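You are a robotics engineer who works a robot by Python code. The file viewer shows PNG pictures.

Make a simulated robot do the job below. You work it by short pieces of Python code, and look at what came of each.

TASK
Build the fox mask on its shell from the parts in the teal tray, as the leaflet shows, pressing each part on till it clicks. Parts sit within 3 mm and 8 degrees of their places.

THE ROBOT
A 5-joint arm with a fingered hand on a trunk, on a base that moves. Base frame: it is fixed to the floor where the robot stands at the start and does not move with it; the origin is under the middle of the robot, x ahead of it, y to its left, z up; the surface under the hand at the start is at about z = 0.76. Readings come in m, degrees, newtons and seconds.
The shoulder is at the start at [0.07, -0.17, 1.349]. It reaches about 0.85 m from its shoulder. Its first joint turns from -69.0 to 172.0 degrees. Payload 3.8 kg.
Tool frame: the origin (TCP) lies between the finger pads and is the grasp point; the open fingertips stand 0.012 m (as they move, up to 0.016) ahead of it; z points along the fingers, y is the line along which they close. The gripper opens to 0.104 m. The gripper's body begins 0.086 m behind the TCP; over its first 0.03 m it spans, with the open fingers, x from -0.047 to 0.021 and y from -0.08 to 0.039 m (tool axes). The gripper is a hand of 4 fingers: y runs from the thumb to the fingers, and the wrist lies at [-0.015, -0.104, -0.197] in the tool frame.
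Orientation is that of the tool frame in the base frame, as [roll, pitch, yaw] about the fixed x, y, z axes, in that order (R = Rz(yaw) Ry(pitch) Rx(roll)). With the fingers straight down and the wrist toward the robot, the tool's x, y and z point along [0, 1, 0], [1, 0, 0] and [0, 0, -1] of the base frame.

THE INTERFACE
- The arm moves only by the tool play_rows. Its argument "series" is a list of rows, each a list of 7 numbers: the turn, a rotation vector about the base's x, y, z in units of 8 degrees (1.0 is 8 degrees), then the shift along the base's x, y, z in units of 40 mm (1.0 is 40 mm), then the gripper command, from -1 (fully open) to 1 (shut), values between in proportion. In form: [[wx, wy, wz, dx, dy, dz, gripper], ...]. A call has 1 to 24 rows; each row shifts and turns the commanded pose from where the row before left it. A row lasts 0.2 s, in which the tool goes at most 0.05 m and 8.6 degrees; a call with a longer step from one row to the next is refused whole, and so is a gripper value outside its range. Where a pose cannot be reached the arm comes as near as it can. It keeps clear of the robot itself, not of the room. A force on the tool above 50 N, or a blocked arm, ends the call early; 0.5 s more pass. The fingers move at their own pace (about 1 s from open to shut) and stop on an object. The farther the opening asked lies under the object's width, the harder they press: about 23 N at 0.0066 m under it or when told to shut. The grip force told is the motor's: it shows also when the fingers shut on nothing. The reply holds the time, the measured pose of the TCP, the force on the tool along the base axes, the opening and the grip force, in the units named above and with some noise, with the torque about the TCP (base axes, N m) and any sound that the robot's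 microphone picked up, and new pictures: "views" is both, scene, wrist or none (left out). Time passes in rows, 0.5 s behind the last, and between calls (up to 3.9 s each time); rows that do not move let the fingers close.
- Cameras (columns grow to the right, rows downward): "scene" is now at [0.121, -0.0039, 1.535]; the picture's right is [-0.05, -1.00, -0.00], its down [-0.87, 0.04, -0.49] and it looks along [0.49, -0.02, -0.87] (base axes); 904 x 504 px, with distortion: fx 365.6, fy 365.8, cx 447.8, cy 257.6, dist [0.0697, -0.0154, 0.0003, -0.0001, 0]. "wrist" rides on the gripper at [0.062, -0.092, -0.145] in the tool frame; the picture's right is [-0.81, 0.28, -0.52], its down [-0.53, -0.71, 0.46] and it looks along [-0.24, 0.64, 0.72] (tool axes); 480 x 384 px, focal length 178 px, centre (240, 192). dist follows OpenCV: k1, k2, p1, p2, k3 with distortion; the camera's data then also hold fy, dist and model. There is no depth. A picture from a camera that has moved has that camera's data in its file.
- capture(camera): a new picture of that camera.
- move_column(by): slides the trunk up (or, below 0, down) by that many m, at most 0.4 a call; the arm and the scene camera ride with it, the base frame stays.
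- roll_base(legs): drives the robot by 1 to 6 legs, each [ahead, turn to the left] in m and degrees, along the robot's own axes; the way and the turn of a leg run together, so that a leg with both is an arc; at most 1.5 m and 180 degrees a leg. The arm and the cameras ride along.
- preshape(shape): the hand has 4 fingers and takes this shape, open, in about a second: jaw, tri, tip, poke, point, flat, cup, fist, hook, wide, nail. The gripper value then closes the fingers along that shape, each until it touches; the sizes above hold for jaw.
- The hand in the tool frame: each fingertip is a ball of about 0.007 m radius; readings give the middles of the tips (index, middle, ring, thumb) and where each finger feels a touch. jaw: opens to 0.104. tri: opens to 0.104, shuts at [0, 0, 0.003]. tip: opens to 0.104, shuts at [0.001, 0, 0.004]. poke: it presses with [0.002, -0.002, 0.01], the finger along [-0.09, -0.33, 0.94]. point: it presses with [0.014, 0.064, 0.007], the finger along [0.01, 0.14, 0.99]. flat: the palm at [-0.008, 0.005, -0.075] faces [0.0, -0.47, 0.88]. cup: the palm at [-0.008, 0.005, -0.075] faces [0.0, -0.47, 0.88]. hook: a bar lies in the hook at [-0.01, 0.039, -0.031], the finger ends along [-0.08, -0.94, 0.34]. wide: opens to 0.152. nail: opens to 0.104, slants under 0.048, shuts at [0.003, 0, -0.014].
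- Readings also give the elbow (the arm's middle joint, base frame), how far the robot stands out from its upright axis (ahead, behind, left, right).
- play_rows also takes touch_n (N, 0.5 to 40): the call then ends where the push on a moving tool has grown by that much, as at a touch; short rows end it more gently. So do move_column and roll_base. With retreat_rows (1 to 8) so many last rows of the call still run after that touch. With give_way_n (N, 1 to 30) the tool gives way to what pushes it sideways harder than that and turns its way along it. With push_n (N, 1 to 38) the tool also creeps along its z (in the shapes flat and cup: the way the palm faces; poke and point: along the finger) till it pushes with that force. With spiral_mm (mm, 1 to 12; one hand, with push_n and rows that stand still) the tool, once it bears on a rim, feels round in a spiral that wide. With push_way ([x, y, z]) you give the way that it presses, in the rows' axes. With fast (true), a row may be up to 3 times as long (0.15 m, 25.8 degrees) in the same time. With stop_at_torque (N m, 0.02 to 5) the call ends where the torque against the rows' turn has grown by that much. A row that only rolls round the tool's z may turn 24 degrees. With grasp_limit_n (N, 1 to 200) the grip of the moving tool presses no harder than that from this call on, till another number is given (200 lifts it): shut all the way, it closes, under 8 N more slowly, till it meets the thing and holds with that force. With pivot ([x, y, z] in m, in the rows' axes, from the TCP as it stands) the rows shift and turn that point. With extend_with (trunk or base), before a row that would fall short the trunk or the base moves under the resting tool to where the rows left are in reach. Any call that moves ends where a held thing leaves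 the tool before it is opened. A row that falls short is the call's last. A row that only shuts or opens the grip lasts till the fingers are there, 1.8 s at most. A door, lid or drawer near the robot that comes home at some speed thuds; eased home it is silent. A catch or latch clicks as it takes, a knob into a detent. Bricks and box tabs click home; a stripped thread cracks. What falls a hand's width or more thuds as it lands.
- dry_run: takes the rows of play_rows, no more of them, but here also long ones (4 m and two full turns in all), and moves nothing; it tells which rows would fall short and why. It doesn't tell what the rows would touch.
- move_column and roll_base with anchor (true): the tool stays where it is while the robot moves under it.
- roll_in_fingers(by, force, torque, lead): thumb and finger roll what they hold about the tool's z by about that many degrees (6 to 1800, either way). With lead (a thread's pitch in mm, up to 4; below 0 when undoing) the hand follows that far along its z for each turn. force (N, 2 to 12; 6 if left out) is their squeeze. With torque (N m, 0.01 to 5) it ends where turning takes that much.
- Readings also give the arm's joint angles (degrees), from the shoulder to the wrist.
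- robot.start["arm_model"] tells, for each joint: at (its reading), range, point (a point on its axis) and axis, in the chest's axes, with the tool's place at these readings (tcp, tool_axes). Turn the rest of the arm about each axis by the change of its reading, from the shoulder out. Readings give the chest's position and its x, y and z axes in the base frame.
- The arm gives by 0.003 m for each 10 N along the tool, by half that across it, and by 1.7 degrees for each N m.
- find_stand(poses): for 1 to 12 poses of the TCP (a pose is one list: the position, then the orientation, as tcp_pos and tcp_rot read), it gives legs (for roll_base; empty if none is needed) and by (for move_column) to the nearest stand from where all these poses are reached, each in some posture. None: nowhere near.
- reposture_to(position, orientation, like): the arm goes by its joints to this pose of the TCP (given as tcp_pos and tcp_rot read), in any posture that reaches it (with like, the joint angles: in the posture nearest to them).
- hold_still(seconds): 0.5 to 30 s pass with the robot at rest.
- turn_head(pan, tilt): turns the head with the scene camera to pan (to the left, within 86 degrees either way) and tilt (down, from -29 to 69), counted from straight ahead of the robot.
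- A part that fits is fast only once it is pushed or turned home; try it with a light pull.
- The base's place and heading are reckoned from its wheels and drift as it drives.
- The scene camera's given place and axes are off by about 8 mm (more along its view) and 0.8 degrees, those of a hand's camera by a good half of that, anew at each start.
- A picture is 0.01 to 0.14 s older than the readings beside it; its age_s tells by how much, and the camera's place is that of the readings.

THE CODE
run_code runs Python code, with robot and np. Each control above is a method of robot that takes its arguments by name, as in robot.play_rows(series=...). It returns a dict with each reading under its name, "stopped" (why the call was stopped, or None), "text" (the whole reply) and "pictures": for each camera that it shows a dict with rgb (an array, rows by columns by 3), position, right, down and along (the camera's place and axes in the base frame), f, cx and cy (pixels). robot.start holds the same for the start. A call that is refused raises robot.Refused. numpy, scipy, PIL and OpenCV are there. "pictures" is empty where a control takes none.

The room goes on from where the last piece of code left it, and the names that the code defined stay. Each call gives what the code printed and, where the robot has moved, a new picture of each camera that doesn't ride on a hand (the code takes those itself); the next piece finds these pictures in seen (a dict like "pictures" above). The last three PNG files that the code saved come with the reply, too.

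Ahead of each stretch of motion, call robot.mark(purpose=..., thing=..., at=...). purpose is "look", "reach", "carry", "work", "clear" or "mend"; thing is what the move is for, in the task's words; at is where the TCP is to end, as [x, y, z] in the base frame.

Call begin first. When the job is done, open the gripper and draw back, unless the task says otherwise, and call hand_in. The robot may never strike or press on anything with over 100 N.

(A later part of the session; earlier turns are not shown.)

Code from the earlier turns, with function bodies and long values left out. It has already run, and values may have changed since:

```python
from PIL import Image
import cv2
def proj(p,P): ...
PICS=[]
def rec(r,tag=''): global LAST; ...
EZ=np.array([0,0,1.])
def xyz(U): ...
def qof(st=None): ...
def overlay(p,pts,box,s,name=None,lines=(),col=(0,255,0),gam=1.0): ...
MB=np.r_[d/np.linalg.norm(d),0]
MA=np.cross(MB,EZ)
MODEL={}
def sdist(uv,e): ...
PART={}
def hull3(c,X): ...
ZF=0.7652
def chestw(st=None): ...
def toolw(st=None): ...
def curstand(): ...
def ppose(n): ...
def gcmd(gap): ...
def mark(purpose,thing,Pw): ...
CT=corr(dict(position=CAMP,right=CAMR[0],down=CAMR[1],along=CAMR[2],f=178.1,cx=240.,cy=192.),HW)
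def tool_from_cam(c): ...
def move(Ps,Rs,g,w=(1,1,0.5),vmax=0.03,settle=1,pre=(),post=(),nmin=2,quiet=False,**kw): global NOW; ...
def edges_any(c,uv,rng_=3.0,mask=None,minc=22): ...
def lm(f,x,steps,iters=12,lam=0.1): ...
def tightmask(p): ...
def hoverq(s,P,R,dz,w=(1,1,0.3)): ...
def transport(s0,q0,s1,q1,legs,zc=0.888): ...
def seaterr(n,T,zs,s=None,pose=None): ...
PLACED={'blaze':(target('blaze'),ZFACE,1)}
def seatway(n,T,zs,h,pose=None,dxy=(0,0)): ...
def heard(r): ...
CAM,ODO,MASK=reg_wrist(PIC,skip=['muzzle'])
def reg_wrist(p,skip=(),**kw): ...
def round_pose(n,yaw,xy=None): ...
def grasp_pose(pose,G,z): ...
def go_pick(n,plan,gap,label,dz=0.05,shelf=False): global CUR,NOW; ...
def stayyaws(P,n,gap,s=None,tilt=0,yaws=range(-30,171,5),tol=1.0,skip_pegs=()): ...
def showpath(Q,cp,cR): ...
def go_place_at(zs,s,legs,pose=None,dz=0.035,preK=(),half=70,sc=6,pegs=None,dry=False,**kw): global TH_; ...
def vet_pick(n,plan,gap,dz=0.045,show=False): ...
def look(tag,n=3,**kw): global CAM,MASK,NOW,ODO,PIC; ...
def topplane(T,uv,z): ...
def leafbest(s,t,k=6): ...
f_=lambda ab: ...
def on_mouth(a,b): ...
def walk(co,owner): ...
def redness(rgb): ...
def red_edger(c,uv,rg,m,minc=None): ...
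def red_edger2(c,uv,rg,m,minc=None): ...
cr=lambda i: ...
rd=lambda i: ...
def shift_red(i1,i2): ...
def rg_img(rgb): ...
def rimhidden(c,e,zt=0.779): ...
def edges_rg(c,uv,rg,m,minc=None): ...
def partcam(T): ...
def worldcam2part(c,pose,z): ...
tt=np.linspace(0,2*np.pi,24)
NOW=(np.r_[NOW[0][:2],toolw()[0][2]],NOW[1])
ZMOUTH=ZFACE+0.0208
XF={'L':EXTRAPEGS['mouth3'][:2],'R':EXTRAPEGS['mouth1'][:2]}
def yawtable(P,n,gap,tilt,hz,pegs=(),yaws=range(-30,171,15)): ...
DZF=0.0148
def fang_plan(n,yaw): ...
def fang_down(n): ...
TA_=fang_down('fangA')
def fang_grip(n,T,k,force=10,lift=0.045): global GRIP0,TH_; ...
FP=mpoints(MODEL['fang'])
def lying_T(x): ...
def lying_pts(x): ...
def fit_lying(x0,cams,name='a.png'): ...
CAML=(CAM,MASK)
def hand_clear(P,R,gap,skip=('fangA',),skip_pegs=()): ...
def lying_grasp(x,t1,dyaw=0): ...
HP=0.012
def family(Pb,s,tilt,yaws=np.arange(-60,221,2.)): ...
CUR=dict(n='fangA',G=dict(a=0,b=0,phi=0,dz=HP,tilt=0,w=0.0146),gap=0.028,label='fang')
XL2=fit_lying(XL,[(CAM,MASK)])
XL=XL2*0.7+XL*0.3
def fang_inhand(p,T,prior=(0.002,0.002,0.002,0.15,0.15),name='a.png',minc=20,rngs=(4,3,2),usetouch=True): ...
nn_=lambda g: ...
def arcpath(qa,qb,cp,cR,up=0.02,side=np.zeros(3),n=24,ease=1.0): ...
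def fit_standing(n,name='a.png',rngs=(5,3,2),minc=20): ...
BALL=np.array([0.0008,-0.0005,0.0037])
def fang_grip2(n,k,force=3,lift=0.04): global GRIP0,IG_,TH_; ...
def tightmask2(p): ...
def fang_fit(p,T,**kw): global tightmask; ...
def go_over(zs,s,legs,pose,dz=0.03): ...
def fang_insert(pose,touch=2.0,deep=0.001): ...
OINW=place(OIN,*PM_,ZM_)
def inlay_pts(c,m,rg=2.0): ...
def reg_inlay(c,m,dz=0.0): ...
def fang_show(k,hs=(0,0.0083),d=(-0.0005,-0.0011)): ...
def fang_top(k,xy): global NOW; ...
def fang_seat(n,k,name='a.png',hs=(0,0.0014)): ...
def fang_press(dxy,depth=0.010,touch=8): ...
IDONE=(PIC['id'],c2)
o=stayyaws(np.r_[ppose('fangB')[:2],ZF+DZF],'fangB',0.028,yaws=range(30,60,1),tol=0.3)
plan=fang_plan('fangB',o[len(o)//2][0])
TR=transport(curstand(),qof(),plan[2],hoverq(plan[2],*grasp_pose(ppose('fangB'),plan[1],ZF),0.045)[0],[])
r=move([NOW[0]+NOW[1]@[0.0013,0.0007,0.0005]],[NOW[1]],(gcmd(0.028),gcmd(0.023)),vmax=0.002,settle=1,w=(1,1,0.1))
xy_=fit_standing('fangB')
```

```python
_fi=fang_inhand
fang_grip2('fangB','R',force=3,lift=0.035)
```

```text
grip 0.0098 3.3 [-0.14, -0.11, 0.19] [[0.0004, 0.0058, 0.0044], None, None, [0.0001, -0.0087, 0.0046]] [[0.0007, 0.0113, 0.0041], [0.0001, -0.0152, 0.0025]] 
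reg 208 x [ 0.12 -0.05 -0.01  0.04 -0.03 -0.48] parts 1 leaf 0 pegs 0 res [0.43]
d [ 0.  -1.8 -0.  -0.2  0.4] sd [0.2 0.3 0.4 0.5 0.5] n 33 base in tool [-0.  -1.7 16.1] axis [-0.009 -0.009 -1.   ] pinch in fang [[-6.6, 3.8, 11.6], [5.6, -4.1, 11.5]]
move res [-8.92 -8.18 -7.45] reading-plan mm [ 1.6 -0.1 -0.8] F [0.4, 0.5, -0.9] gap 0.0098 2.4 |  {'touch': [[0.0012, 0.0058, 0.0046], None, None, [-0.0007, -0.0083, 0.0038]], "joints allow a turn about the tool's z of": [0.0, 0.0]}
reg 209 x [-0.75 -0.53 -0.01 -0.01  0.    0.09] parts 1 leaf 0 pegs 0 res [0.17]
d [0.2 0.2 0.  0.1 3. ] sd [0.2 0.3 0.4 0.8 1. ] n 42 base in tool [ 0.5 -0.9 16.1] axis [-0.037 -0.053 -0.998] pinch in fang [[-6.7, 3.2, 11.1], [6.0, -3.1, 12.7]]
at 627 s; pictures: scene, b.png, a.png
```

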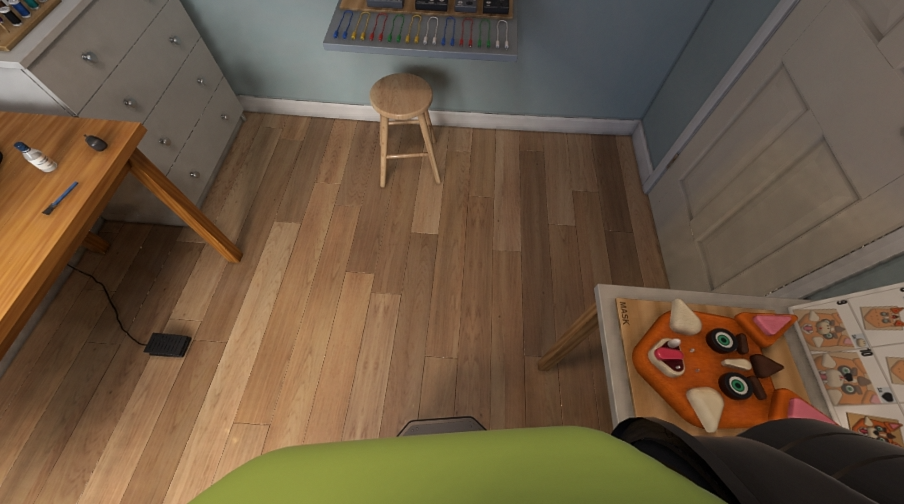

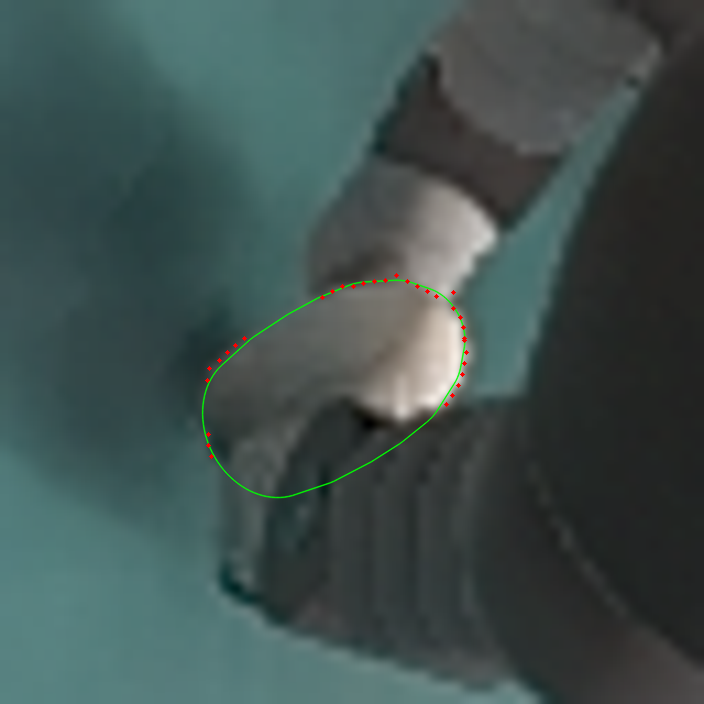

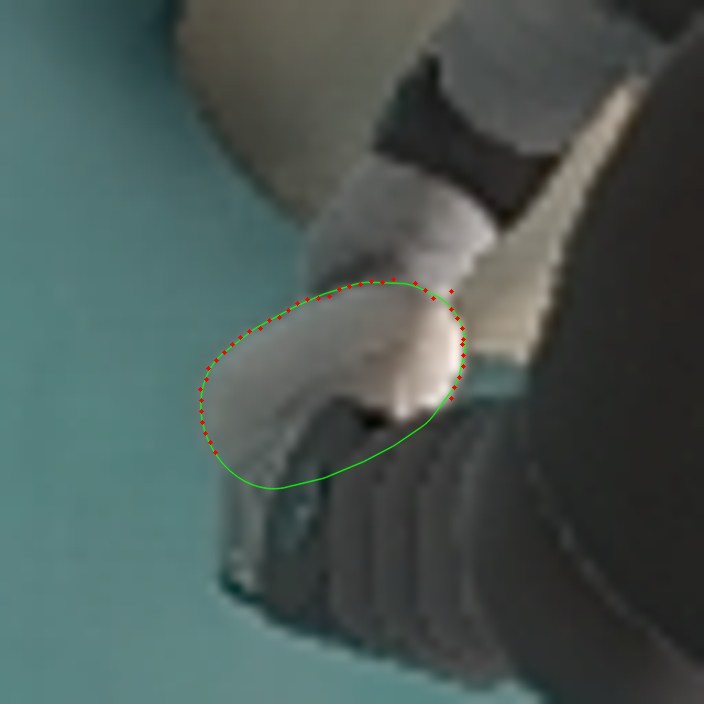

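```python
zsF=np.array([0,0.04,0.2,0.4,0.55,0.7,0.82,0.92,0.975,1.0]); rF0=np.interp(zsF,MODEL['fang']['zs'],MODEL['fang']['L'][:,0,2])*1e3; rF0[-1]=1.0; ang_=np.linspace(0,2*np.pi,72,endpoint=False)
def fpts(r,h): return np.vstack([np.c_[a*np.cos(ang_),a*np.sin(ang_),0*ang_+z*h] for a,z in zip(r,zsF)])*1e-3
def recam(i,skip=('fangA','fangB')): c,o,m=reg_wrist(PICS[i],skip=list(skip),verbose=False); return dict(c,rgb=PICS[i]['rgb']),m
jobs=[('lie',183,CAML[0],CAML[1],XL),('lie',185,*recam(185),XL2),('st',180,*recam(180),np.array([0.6224,0.1007])),('st',193,*recam(193),None),('st',206,*recam(206),np.array(ppose('fangB')[:2])),('seat',204,dict(IDONE[1],rgb=PICS[204]['rgb']),tightmask(PICS[204]),np.array(PLACED['fangA'][0][:2]))]
jobs[3]=(*jobs[3][:4],xyz(np.array([0.3982,0.3221,0]))[:2]); c=jobs[2][2]; P_,R__=tool_from_cam(c); jobs[2]=(*jobs[2][:4],(P_+R__@TA_[1])[:2])
def jpts(kind_,pts,x):
    if kind_=='lie':
        A=np.array([np.cos(x[2])*np.cos(x[3]),np.sin(x[2])*np.cos(x[3]),-np.sin(x[3])]); Y=np.array([-np.sin(x[2]),np.cos(x[2]),0]); X=(pts-[0,0,HP])@np.c_[np.cross(Y,A),Y,A].T; return X+np.r_[x[:2],ZF-X[:,2].min()]
    return pts+np.r_[x,ZF if kind_=='st' else ZMOUTH]
sz=[len(j[4]) for j in jobs]; ix=np.cumsum([11]+sz); x=np.r_[rF0,28.1,np.concatenate([j[4] for j in jobs])]; x0=x.copy(); stp_=np.r_[np.full(11,0.1),np.concatenate([[1e-4,1e-4,.003,.003][:k] for k in sz])]
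for rg in(3,2,1.5):
    pts=fpts(x[:10],x[10]); EE=[edges_any(j[2],proj(j[2],jpts(j[0],pts,x[ix[k]:ix[k+1]])),rg,cv2.erode(j[3].astype(np.uint8),np.ones((2,2),np.uint8)),35) for k,j in enumerate(jobs)]
    def f(x):
        pts=fpts(x[:10],x[10]); r=np.concatenate([sdist(proj(j[2],jpts(j[0],pts,x[ix[k]:ix[k+1]])),EE[k]) for k,j in enumerate(jobs)])/0.25
        return np.r_[np.sign(r)*np.sqrt(np.log1p(r*r)),(x[:10]-rF0)/0.7,np.maximum(np.diff(np.diff(x[:10])/np.diff(zsF)/28),0)*60,(x[ix[0]+3]-0.04)/0.02,(x[ix[1]+3]-0.04)/0.02]
    x,r,sd=lm(f,x,stp_)
print(x[:11].round(2),[len(e) for e in EE],[round(float(np.median(np.abs(sdist(proj(j[2],jpts(j[0],fpts(x[:10],x[10]),x[ix[k]:ix[k+1]])),EE[k])))),2) for k,j in enumerate(jobs)]); print('seated fang vs XF L (up,left)',np.r_[x[ix[5]:ix[6]]-XF['L'],0]@MA*1e3,np.r_[x[ix[5]:ix[6]]-XF['L'],0]@MB*1e3)
FP_old=FP; FP=fpts(x[:10],x[10]); Tv=(np.diag([1.,-1,-1]),np.array([0.0002,-0.0015,0.0158]))
for i in(IG_,PIC['id']): T_=fang_fit(PICS[i],Tv,prior=(0.002,0.002,0.0004,0.02,0.03))
```

```text
[ 7.45  7.46  7.5   7.55  7.29  6.59  5.66  4.15  3.05  0.63 27.8 ] [82, 71, 28, 48, 30, 46] [0.11, 0.13, 0.12, 0.15, 0.14, 0.21]
seated fang vs XF L (up,left) -0.3110343621398091 -0.45097386398118233
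d [-0.5 -0.3  0.  -0.8 -0.8] sd [0.2 0.3 0.4 1.  0.8] n 30 base in tool [-0.1 -1.6 15.8] axis [-0.014 -0.014 -1.   ] pinch in fang [[0.7, -7.5, 11.3], [0.4, 7.0, 11.3]]
d [-0.4 -0.2  0.1 -1.2 -0.7] sd [0.2 0.3 0.4 0.9 0.7] n 40 base in tool [-0.  -1.4 15.9] axis [-0.013 -0.022 -1.   ] pinch in fang [[1.4, -7.4, 11.1], [-0.5, 6.6, 12.2]]
at 627 s; pictures: a.png
```

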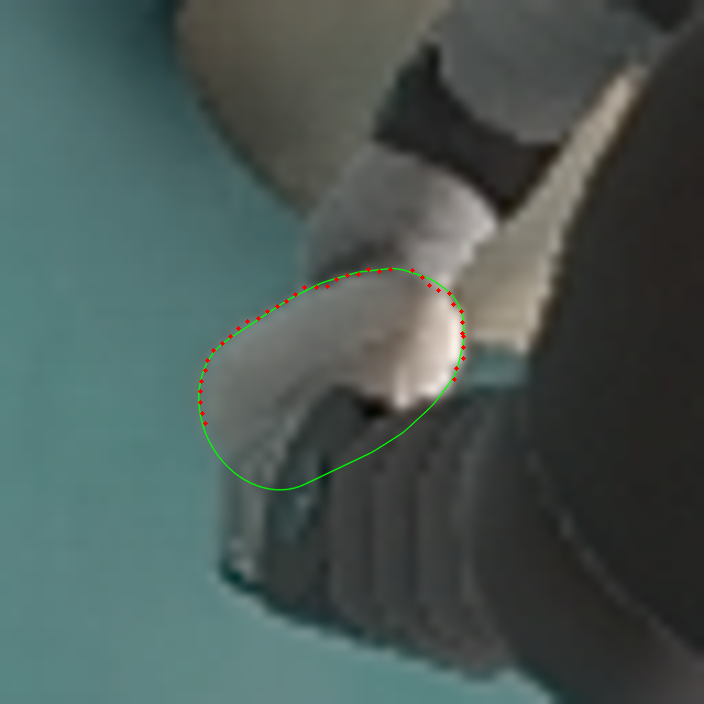

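```python
TH_=(np.diag([1.,-1,-1]),np.array([0.0001,-0.0014,0.0159])); IL_=PIC['id']; CUR['G']['tilt']=0
o=stayyaws(np.r_[XF['R'],ZMOUTH+0.0159],'fangB',0.024,yaws=range(70,95,1),tol=0.5,skip_pegs=('mouth1',)); print([(a[0],round(float(np.linalg.norm(a[1])),2),a[2]) for a in o])
POSE=round_pose('fangB',82,xy=XF['R']); s0=curstand(); TR=go_place_at(ZMOUTH,s0,[],pose=POSE,dz=0.03,dry=True); showpath([qof()]+list(TR['A'])+list(TR['B']),*chestw())
```

```text
[(70, 0.32, 2.3), (71, 0.41, 2.6), (72, 0.41, 3.0), (73, 0.51, 3.3), (74, 0.61, 3.6), (75, 0.61, 3.9), (76, 0.71, 4.2), (77, 0.81, 4.6), (78, 0.81, 4.9), (79, 0.91, 5.2), (80, 0.91, 5.5), (81, 1.0, 5.8)]
residual seat [ 0.04  0.83 -1.9 ] hover [-0.05 -1.42  0.78] [-30.  43. 110. -85. 108.]
carry q [-30.  43. 110. -85. 108.] sweep 1 knots 6 0 len [93.  0.] legs [] | u -0.007 v 0.245 h 80 hz 1.40 gz 0.00 gxy 0.00 q [-27.  39. 103. -82. 106.]
first leg {'table': 0.02, 'shell': 0.041, 'parts': 0.017, 'shelf': 0.151, 'leaf': 0.217, 'wall': 0.333}
    [0.586 0.082 0.816] lean 12 {'table': 20, 'parts': 41}
    [0.562 0.165 0.864] lean 28 {}
    [0.533 0.258 0.882] lean 24 {}
    [0.501 0.352 0.887] lean 17 {}
    [0.469 0.438 0.885] lean 11 {'parts': 35}
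    [0.441 0.509 0.881] lean 5 {'shell': 42, 'parts': 27}
    [0.417 0.563 0.88 ] lean 1 {'shell': 41, 'parts': 17}
    [0.417 0.563 0.88 ] lean 1 {'shell': 41, 'parts': 17}
at 627 s; pictures: none, as the robot has not moved
```

```python
POSE=round_pose('fangB',80,xy=XF['R']); go_over(ZMOUTH,curstand(),[],POSE,dz=0.03)
c2,E=reg_inlay(dict(CAM),tightmask(PIC)); uu=proj(CT,BALL).astype(int); bx=(uu[0]-25,uu[1]-25,uu[0]+25,uu[1]+25)
a=np.hstack([overlay(dict(CT,rgb=PICS[i]['rgb']),[],bx,14,lines=[hull3(CT,FP@TH_[0].T+TH_[1])],gam=0.6) for i in(IL_,PIC['id'])]); Image.fromarray(a).save('a.png')
uu=proj(CAM,np.r_[XF['R'],ZMOUTH+0.004]).astype(int); bx=(uu[0]-16,uu[1]-16,uu[0]+16,uu[1]+16)
Image.fromarray(np.hstack([overlay(c,[],bx,22,lines=[(np.c_[XF['R'][0]+0.0025*np.cos(tt),XF['R'][1]+0.0025*np.sin(tt),0*tt+z],col) for z,col in((ZMOUTH,(0,255,0)),(ZMOUTH+0.0075,(255,255,0)))]+[(OINW,(0,255,255))],gam=0.5) for c in(CAM,c2)])).save('b.png')
```

```text
residual seat [ 0.06  0.72 -1.83] hover [-0.1  -1.51  0.88] [-29.  43. 109. -86. 109.]
carry q [-29.  43. 109. -86. 109.] sweep 1 knots 6 0 len [93.  0.] legs [] | u -0.007 v 0.245 h 80 hz 1.40 gz 0.00 gxy 0.00 q [-26.  39. 103. -83. 107.]
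first leg {'table': 0.02, 'shell': 0.041, 'parts': 0.017, 'shelf': 0.151, 'leaf': 0.217, 'wall': 0.333}
err mm [ 0.2  0.6 -0.1] deg [-0.36  0.05 -0.03] dq [ 0.5 -0.3  0.  -0.8 -0.5] rows 18 
residual at the target [ 0.06  0.81 -0.17]
reg 210 x [-6.18 -0.4   0.36  0.03 -0.01 -0.09] parts 0 leaf 79 pegs 1 res [0.03, 0.12]
shell reg 210 x [-0.19  0.15 -0.01  0.05 -0.    0.11] ['ringB', 'browA', 'blaze', 'tri', 'cheekA', 'pinkB'] leaf 79 pegs 1 res [0.21, 0.03, 0.13]
0.012 2.5 [[0.0007, 0.0059, 0.0054], None, None, [-0.0004, -0.007, 0.0039]] [[0.0007, 0.0113, 0.0041], [0.0002, -0.0145, 0.0016]]
seat error mm (up,left,z) [-6.02 -1.46 31.03] deg (about up,left,z) [-0.  -1.4  1.1]
inlay n 68 camera shift (up,left) mm [-0.16 -0.37] res 0.12
at 631 s; pictures: scene, a.png, b.png
```

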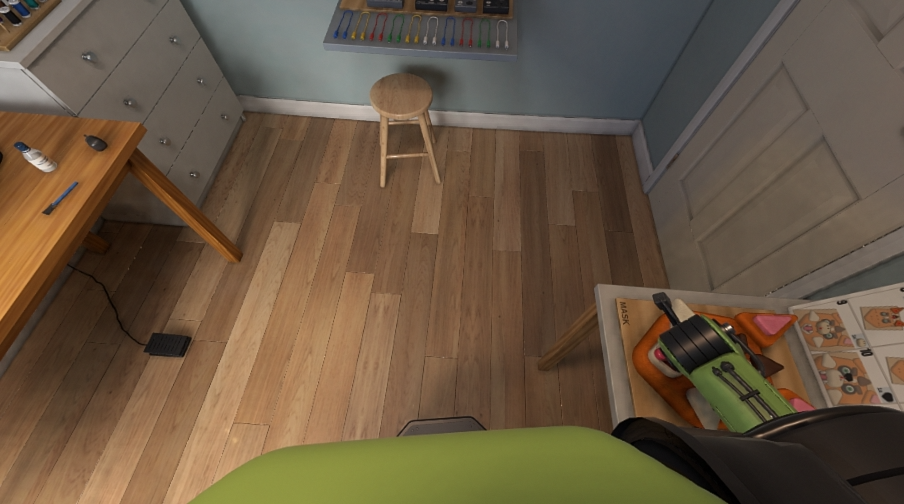

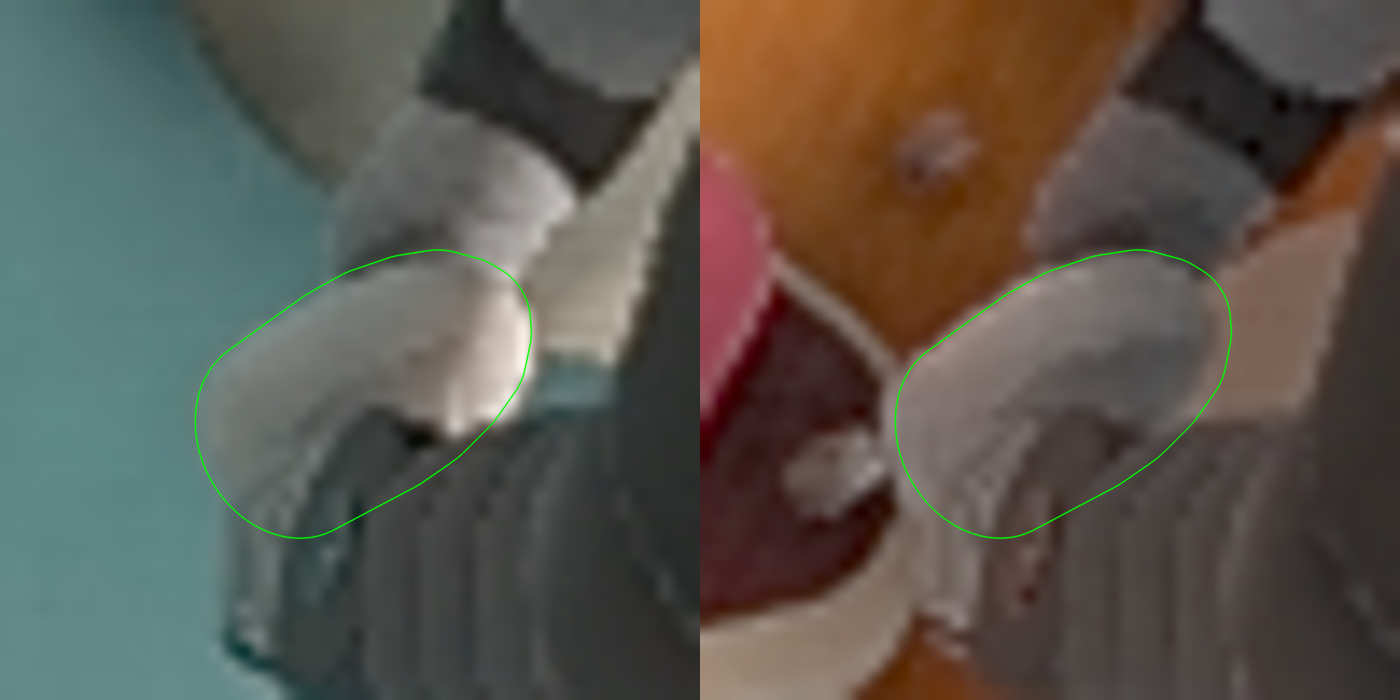

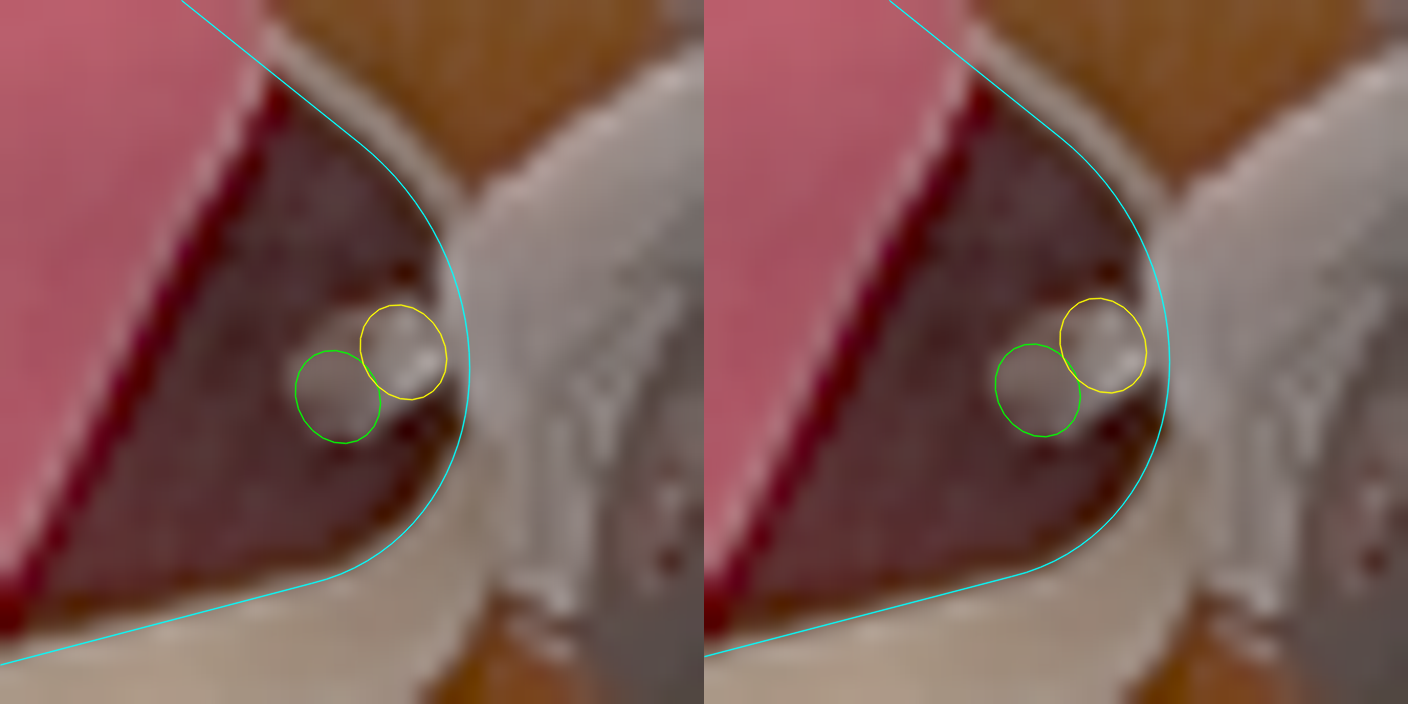

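```python
T_=fang_fit(PIC,TH_,prior=(0.0006,0.0006,0.0006,0.03,0.04),minc=14,rngs=(2,1.5),name='b.png'); TH_=(TH_[0],(TH_[1]+T_[1])/2)
XYR_=XF['R']+(MA*0.00016+MB*0.00045)[:2]; POSE=(*XYR_,POSE[2]); P,R=seatway('fangB',TH_,ZMOUTH,0.0115,POSE); mark('carry','fang',P-EZ*0.0115)
r=move([P+EZ*0.006,P],[R,R],1.0,vmax=0.005,settle=1,touch_n=2.0)
look('fangB_near',6,parts=False); seaterr('fangB',TH_,ZMOUTH,pose=POSE); c2,E=reg_inlay(dict(CAM),tightmask(PIC)); P_,R__=tool_from_cam(c2); d_=P_+R__@TH_[1]-np.r_[XF['R'],ZMOUTH]; print('against the inlay (up,left,z)',np.round([d_@MA*1e3,d_@MB*1e3,d_[2]*1e3],2),'reading z - camera z %.1f'%((toolw()[0][2]-NOW[0][2])*1e3))
uu=proj(c2,np.r_[XF['R'],ZMOUTH+0.012]).astype(int); bx=(uu[0]-22,uu[1]-24,uu[0]+28,uu[1]+22)
overlay(c2,[],bx,17,'a.png',lines=[(np.c_[XF['R'][0]+0.0025*np.cos(tt),XF['R'][1]+0.0025*np.sin(tt),0*tt+z],col) for z,col in((ZMOUTH,(0,255,0)),(ZMOUTH+0.0075,(255,255,0)))]+[(OINW,(0,255,255)),(hull3(c2,FP+np.r_[XF['R'],ZMOUTH+d_[2]]),(255,0,255))],gam=0.5)
```

```text
d [ 0.5 -0.1  0.9 -0.1  0.5] sd [0.2 0.3 0.4 1.2 0.9] n 38 base in tool [ 0.5 -1.5 16.8] axis [ 0.009 -0.002 -1.   ] pinch in fang [[0.1, -7.4, 11.4], [-1.0, 5.5, 12.9]]
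move res [-0.03 -0.42  0.96] reading-plan mm [ 1.6 -0.5  0.3] F [0.2, -0.5, -0.1] gap 0.0088 3.1 |  {'touch': [[0.0016, 0.0064, 0.0058], None, None, [0.0017, -0.0079, 0.0037]], "joints allow a turn about the tool's z of": [0.0, -10.0]}
reg 211 x [-0.47  0.45  0.14 -0.03  0.    0.01] parts 0 leaf 80 pegs 1 res [0.03, 0.02]
shell reg 211 x [-0.06  0.21 -0.02 -0.02  0.01  0.12] ['ringB', 'browA', 'blaze', 'tri', 'cheekA', 'pinkB'] leaf 80 pegs 1 res [0.21, 0.03, 0.1]
seat error mm (up,left,z) [-0.27  0.53 12.54] deg (about up,left,z) [ 0.4 -0.4  1.2]
inlay n 55 camera shift (up,left) mm [-0.08 -0.33] res 0.14
against the inlay (up,left,z) [-0.19  0.64 12.54] reading z - camera z -0.7
at 633 s; pictures: scene, b.png, a.png
```

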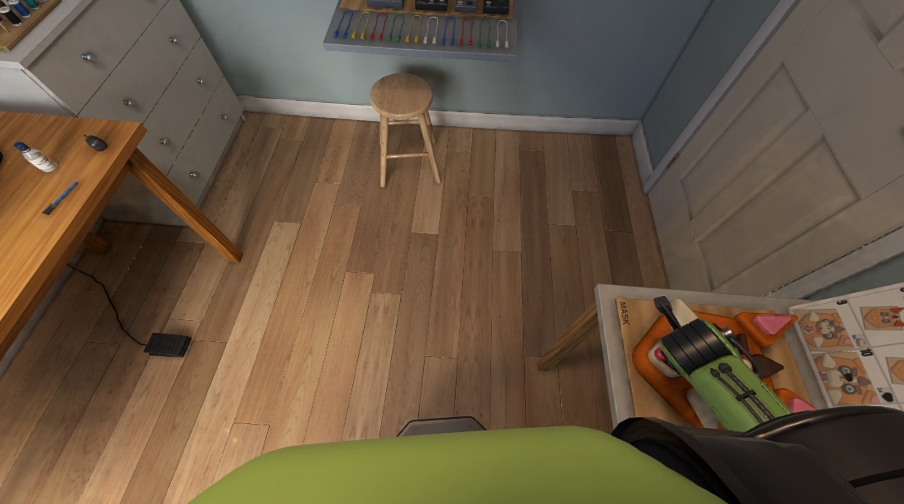

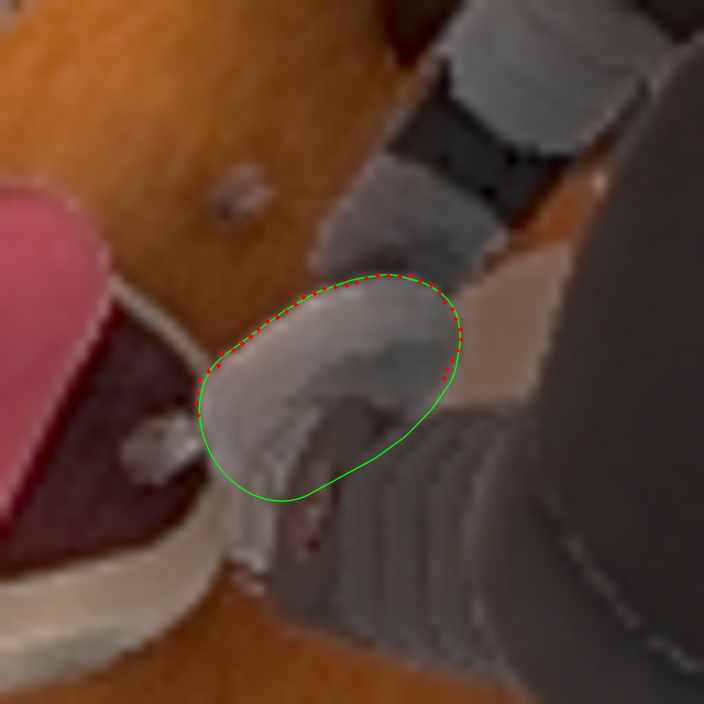

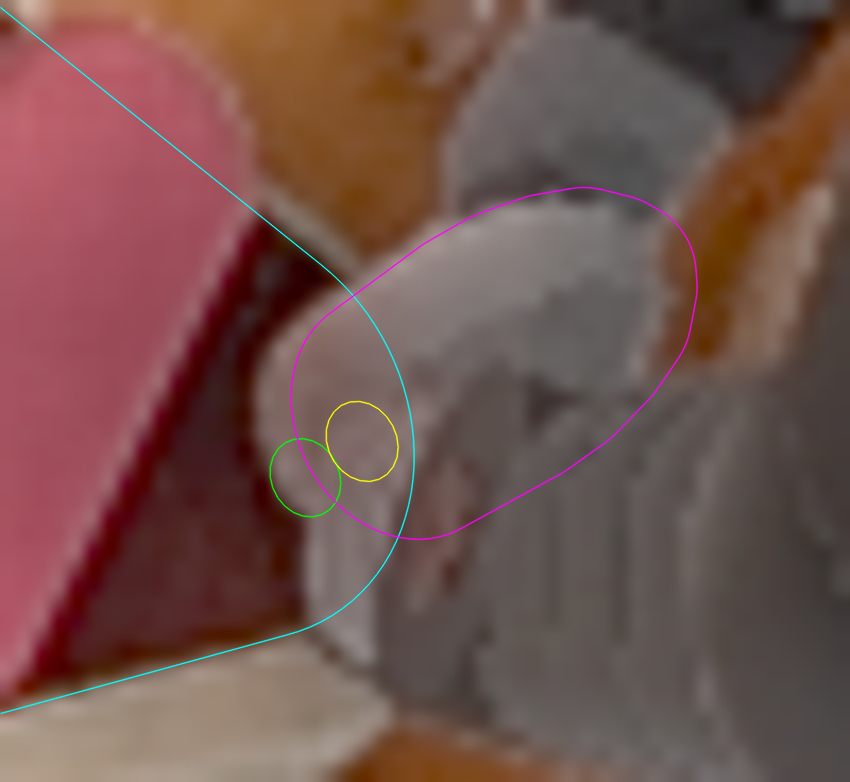

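```python
Tn=fang_fit(PIC,(TH_[0],TH_[1]+[0.0012,0,0.0008]),prior=(0.0012,0.0008,0.0012,0.04,0.05),minc=14,rngs=(2.5,2,1.5),name='b.png')
for T in(Tn,):
    d_=P_+R__@T[1]-np.r_[XF['R'],ZMOUTH]; print('against the inlay (up,left,z)',np.round([d_@MA*1e3,d_@MB*1e3,d_[2]*1e3],2))
uu=proj(CT,BALL).astype(int); bx=(uu[0]-22,uu[1]-22,uu[0]+20,uu[1]+22)
Image.fromarray(np.hstack([overlay(dict(CT,rgb=PICS[i]['rgb']),[],bx,12,lines=[hull3(CT,FP@TH_[0].T+TH_[1])],gam=0.55) for i in(IL_,210,211)])).save('a.png'); print(LAST['fingertips'])
```

```text
d [-0.8 -0.3  0.7  0.5 -1.5] sd [0.3 0.4 0.6 1.3 0.9] n 37 base in tool [ 1.1 -1.9 17.9] axis [-0.027  0.008 -1.   ] pinch in fang [[0.9, -8.2, 12.1], [1.0, 6.1, 14.1]]
against the inlay (up,left,z) [-0.72  1.33 11.01]
[[0.0007, 0.0113, 0.0041], [-0.0086, -0.0028, -0.0532], [-0.0254, -0.0064, -0.0613], [0.0006, -0.013, 0.0035]]
at 633 s; pictures: b.png, a.png
```

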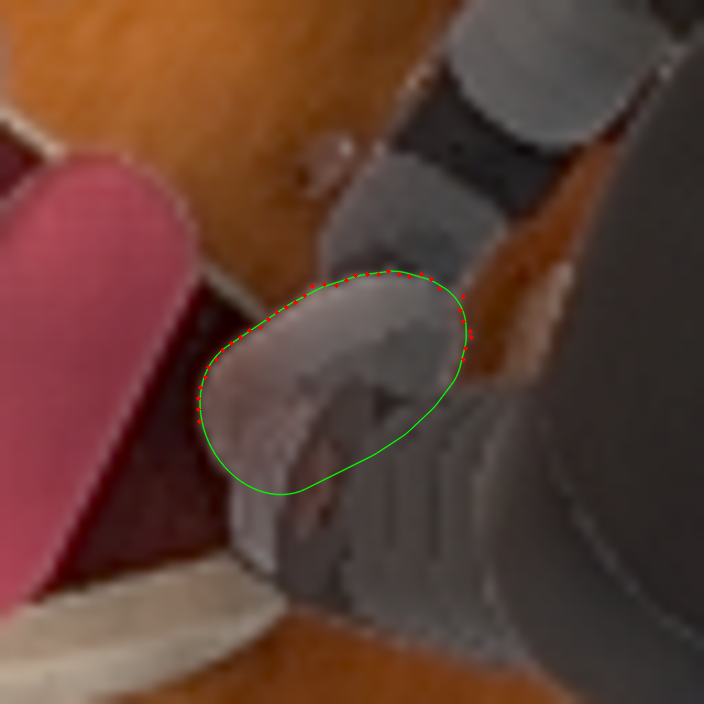

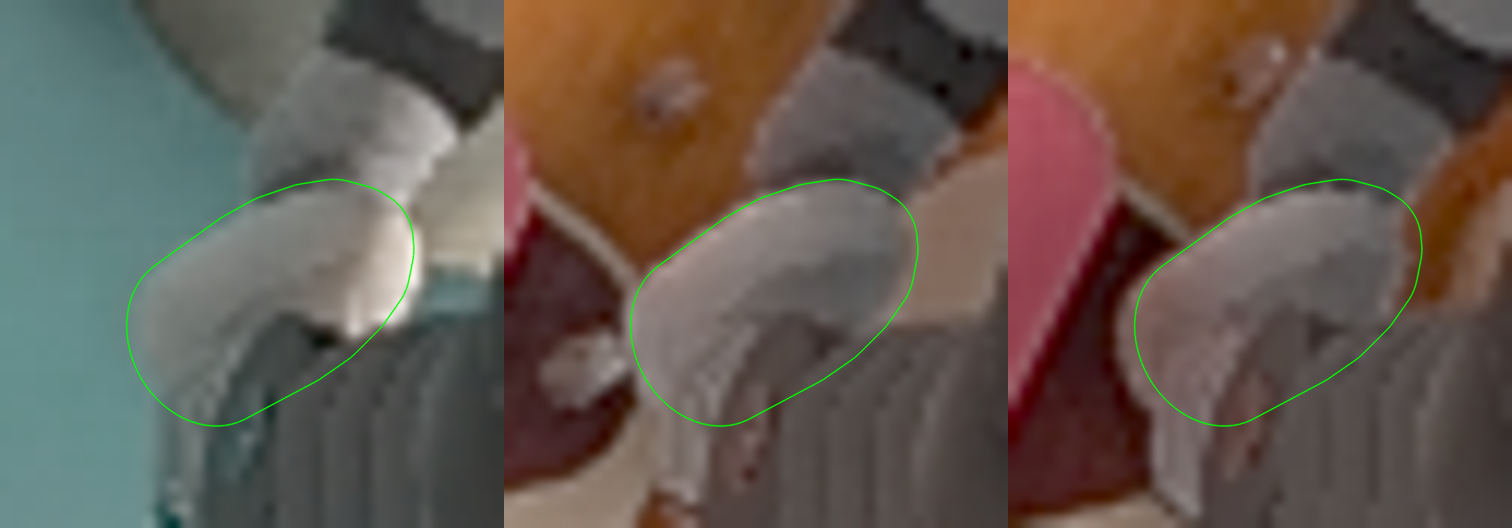

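```python
TH_=(TH_[0],np.array([0.00115,-0.00145,0.0183])); P0_,R0_=NOW[0].copy(),NOW[1].copy(); d=MA*0.0003-MB*0.0018; p_before=toolw()[0]; mark('work','fang',P0_+d-EZ*0.0106)
r=move([P0_+d-EZ*0.001,P0_+d-EZ*0.0108],[R0_]*2,1.0,vmax=0.002,touch_n=1.7,settle=1); d_=toolw()[0]-p_before; print('moved (up,left,z) mm',np.round([d_@MA*1e3,d_@MB*1e3,d_[2]*1e3],1))
look('fangB_seat',5,parts=False); c2,E=reg_inlay(dict(CAM),tightmask(PIC)); P_,R__=tool_from_cam(c2); d_=P_+R__@TH_[1]-np.r_[XF['R'],ZMOUTH]; print('against the inlay (up,left,z)',np.round([d_@MA*1e3,d_@MB*1e3,d_[2]*1e3],2)); fang_show('R',d=(-0.0001,-0.00035))
```

```text
move res [ 0.04  0.72 -1.77] reading-plan mm [-0.5 -1.3  0.5] F [0.8, 2.8, -0.3] gap 0.0088 2.7 | stopped in row 7: the force on the tool changed by as much as was asked; the commanded pose now lies on the row's line, as far along as the tool got {'touch': [[0.0013, 0.0063, 0.0046], None, None, [0.0003, -0.0077, 0.0042]], "joints allow a turn about the tool's z of": [0.0, -10.0], 'stopped in row 7': "the force on the tool changed by as much as was asked; the commanded pose now lies on the row's line, as far along as the tool got"}
moved (up,left,z) mm [-1.  -3.2 -9.6]
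reg 212 x [ 0.98 -0.93 -0.   -0.06  0.01  0.02] parts 0 leaf 82 pegs 1 res [0.03, 0.01]
shell reg 212 x [-0.08  0.11 -0.01 -0.04  0.04  0.32] ['ringB', 'browA', 'blaze', 'tri', 'cheekA', 'pinkB'] leaf 82 pegs 1 res [0.22, 0.04, 0.05]
inlay n 55 camera shift (up,left) mm [-0.16 -0.57] res 0.12
against the inlay (up,left,z) [ 0.63 -2.43  1.8 ]
at 635 s; pictures: scene, a.png
```

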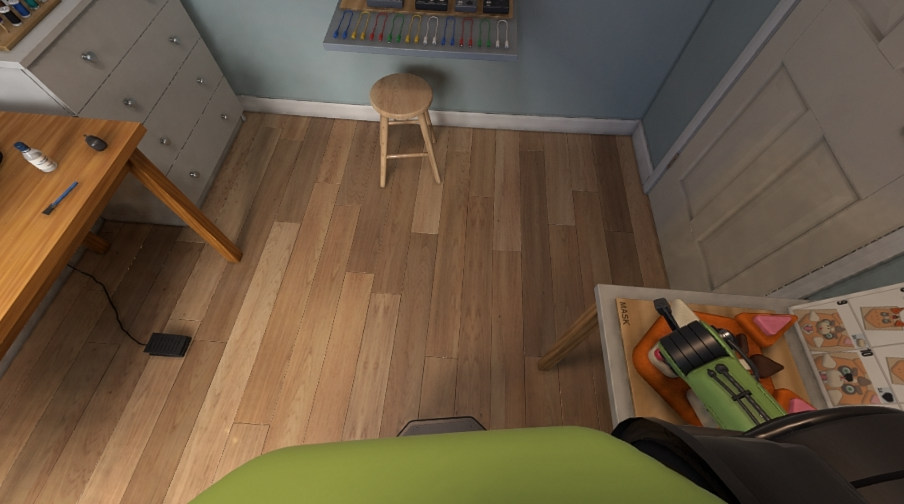

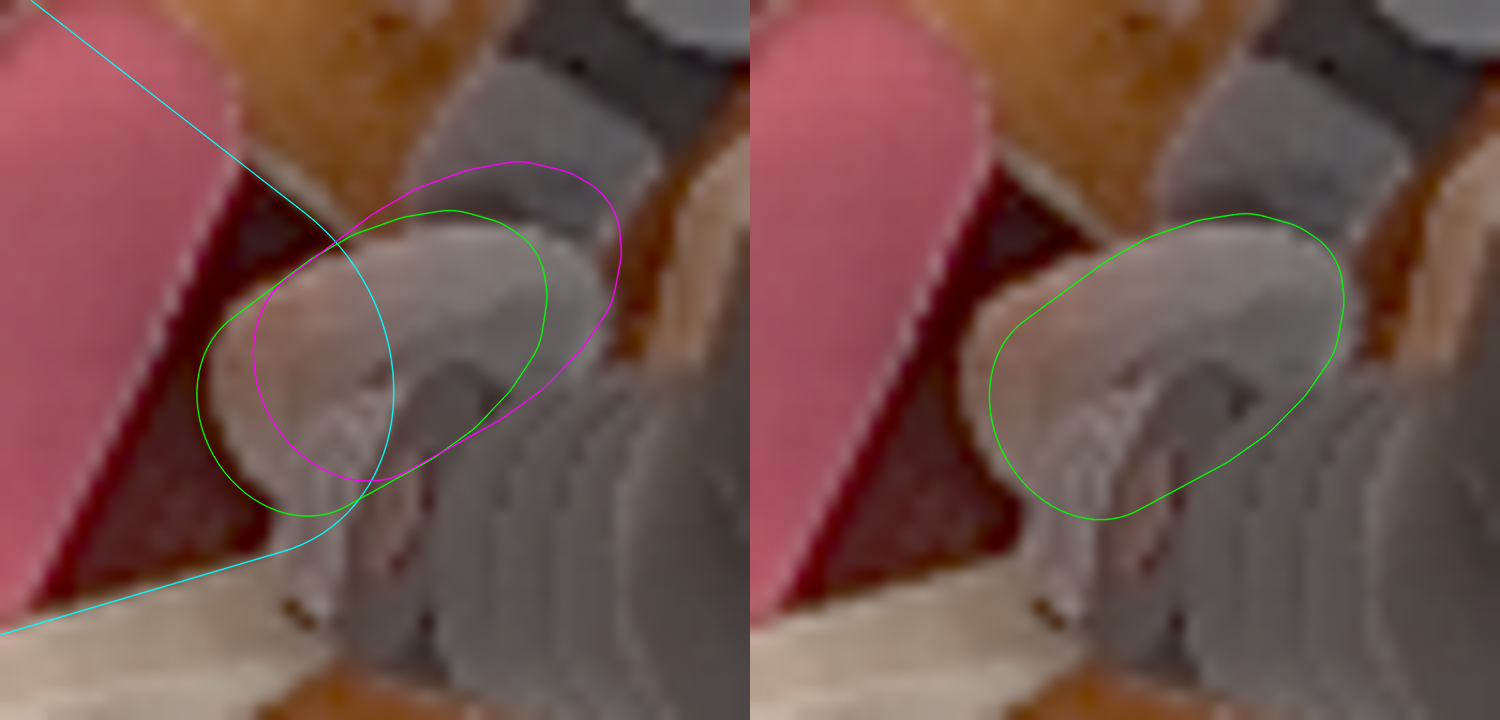

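```python
PT_=fang_top('R',XYR_+(MB*-0.0006)[:2]); PLACED['fangB']=((*XF['R'],0.0),ZMOUTH,-1); fang_seat('fangB','R')
```

```text
open 0.0225 None 
move res [-0.03 -1.46  7.  ] reading-plan mm [ 0.  -2.1 -2.3] F [0.4, -0.1, 0.1] gap 0.0 10.2 |  {"joints allow a turn about the tool's z of": [0.0, -10.0]}
[[0.0016, 0.0029, 0.0045], [-0.0001, -0.0072, 0.0029]]
reg 213 x [-0.47  0.73  0.03  0.02  0.06 -0.52] parts 0 leaf 69 pegs 1 res [0.03, 0.04]
shell reg 213 x [-0.04  0.19 -0.02  0.03  0.07 -0.4 ] ['ringB', 'browA', 'blaze', 'tri', 'cheekA', 'pinkB'] leaf 69 pegs 1 res [0.23, 0.03, 0.09]
inlay n 58 camera shift (up,left) mm [-0.1 -0.5] res 0.16
fang tip in tool [ 2.5 -1.1 14.1]
inlay n 58 camera shift (up,left) mm [-0.1 -0.5] res 0.16
fang tip in tool [ 2.7 -1.2 14.1]
at 638 s; pictures: scene, a.png
```

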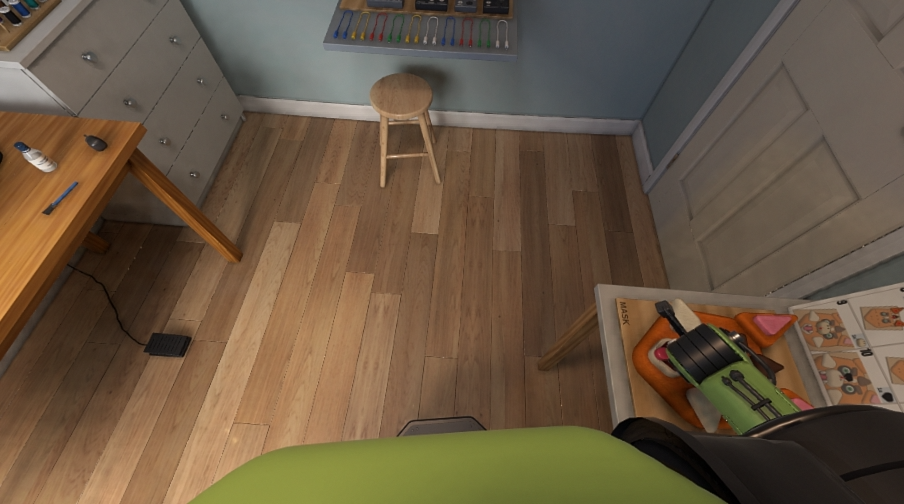

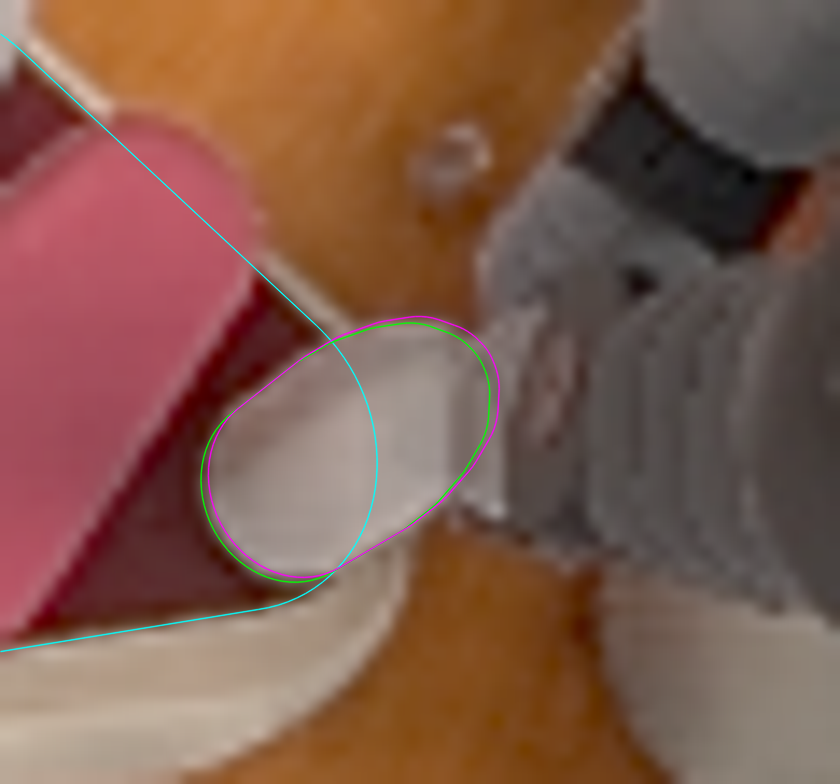

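```python
snapped=fang_press((0.002,0.0008),depth=0.0112); print(snapped)
look('fangB_pressed',5,parts=False); fang_seat('fangB','R')
```

```text
move res [-0.    0.71 -3.49] reading-plan mm [-1.7  2.6  0.4] F [-0.6, 1.2, 1.7] gap 0.0 9.7 |  {"joints allow a turn about the tool's z of": [0.0, -10.0]}
went down 8.8 heard:  [[0.0027, -0.0014, 0.001], [-0.0068, -0.0033, 0.0022]]
False
reg 214 x [-0.34 -0.17  0.01  0.03  0.06 -0.57] parts 0 leaf 77 pegs 1 res [0.02, 0.05]
shell reg 214 x [-0.06  0.18 -0.02  0.04  0.08 -0.42] ['ringB', 'browA', 'blaze', 'tri', 'cheekA', 'pinkB'] leaf 77 pegs 1 res [0.21, 0.03, 0.09]
inlay n 48 camera shift (up,left) mm [-0.03 -0.55] res 0.18
fang tip in tool [0.6 0.2 5.1]
at 645 s; pictures: scene, a.png
```

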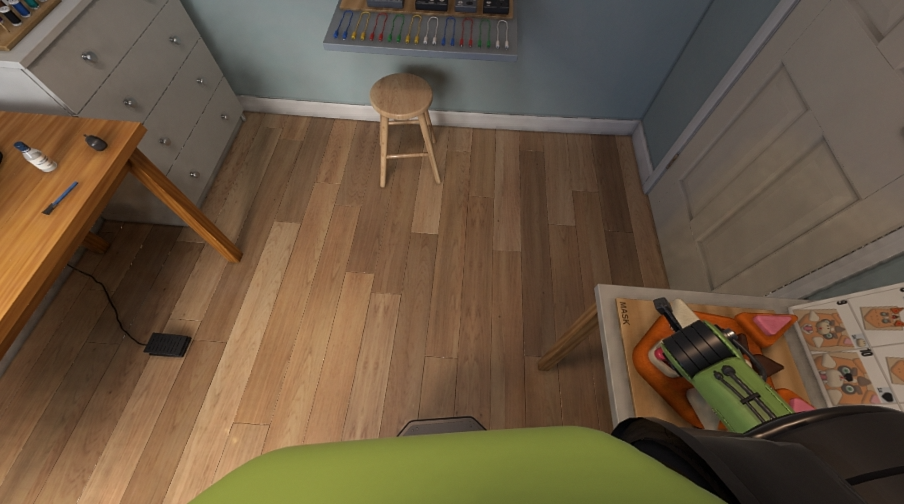

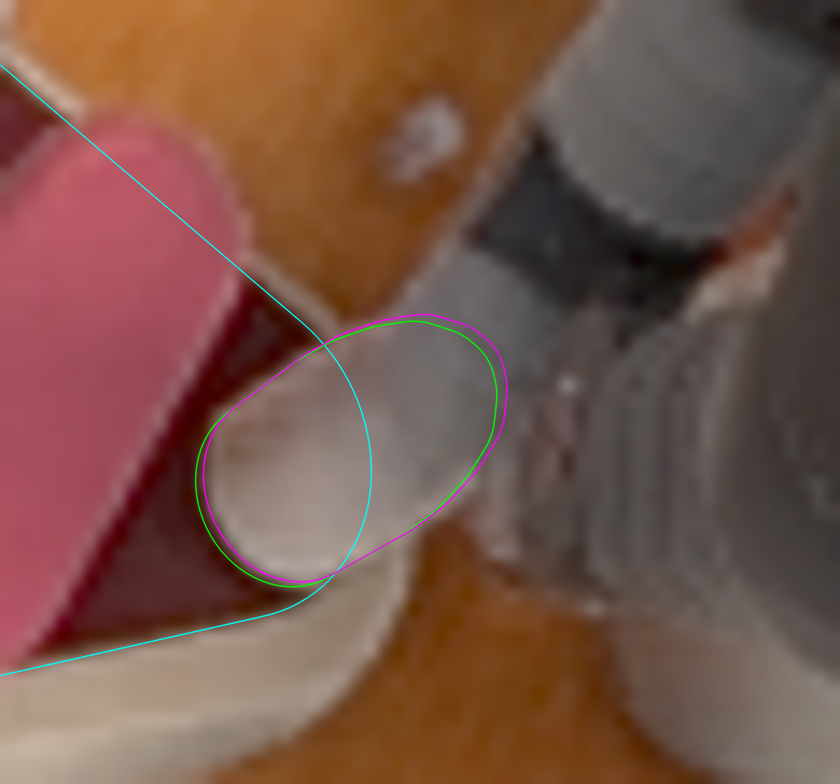

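```python
P0_,R0_=NOW[0].copy(),NOW[1].copy(); mark('mend','fang',P0_+EZ*0.007)
r=move([P0_+EZ*0.007],[R0_],(gcmd(0.0),gcmd(0.010)),vmax=0.004,settle=0,nmin=3,post=[gcmd(0.0035)],w=(1,1,0.1),grasp_limit_n=8); print([r['fingertips'][j] for j in(0,3)],heard(r))
look('fangB_top2',6,parts=False); fang_seat('fangB','R')
```

```text
move res [-0.   -0.47  2.15] reading-plan mm [ 0.7 -0.4 -1.7] F [0.4, -0.4, 0.8] gap 0.0 0.2 |  {"joints allow a turn about the tool's z of": [0.0, -10.0]}
[[0.001, 0.005, 0.0047], [0.0004, -0.0098, 0.0041]] 
reg 215 x [ 0.78 -1.32 -0.07 -0.03 -0.01  0.1 ] parts 0 leaf 70 pegs 1 res [0.02, 0.02]
shell reg 215 x [-0.11  0.19 -0.02 -0.01  0.01  0.31] ['ringB', 'browA', 'blaze', 'tri', 'cheekA', 'pinkB'] leaf 70 pegs 1 res [0.21, 0.03, 0.1]
inlay n 66 camera shift (up,left) mm [-0.2  -0.56] res 0.13
fang tip in tool [ 1.1 -1.2 11. ]
at 652 s; pictures: scene, a.png
```

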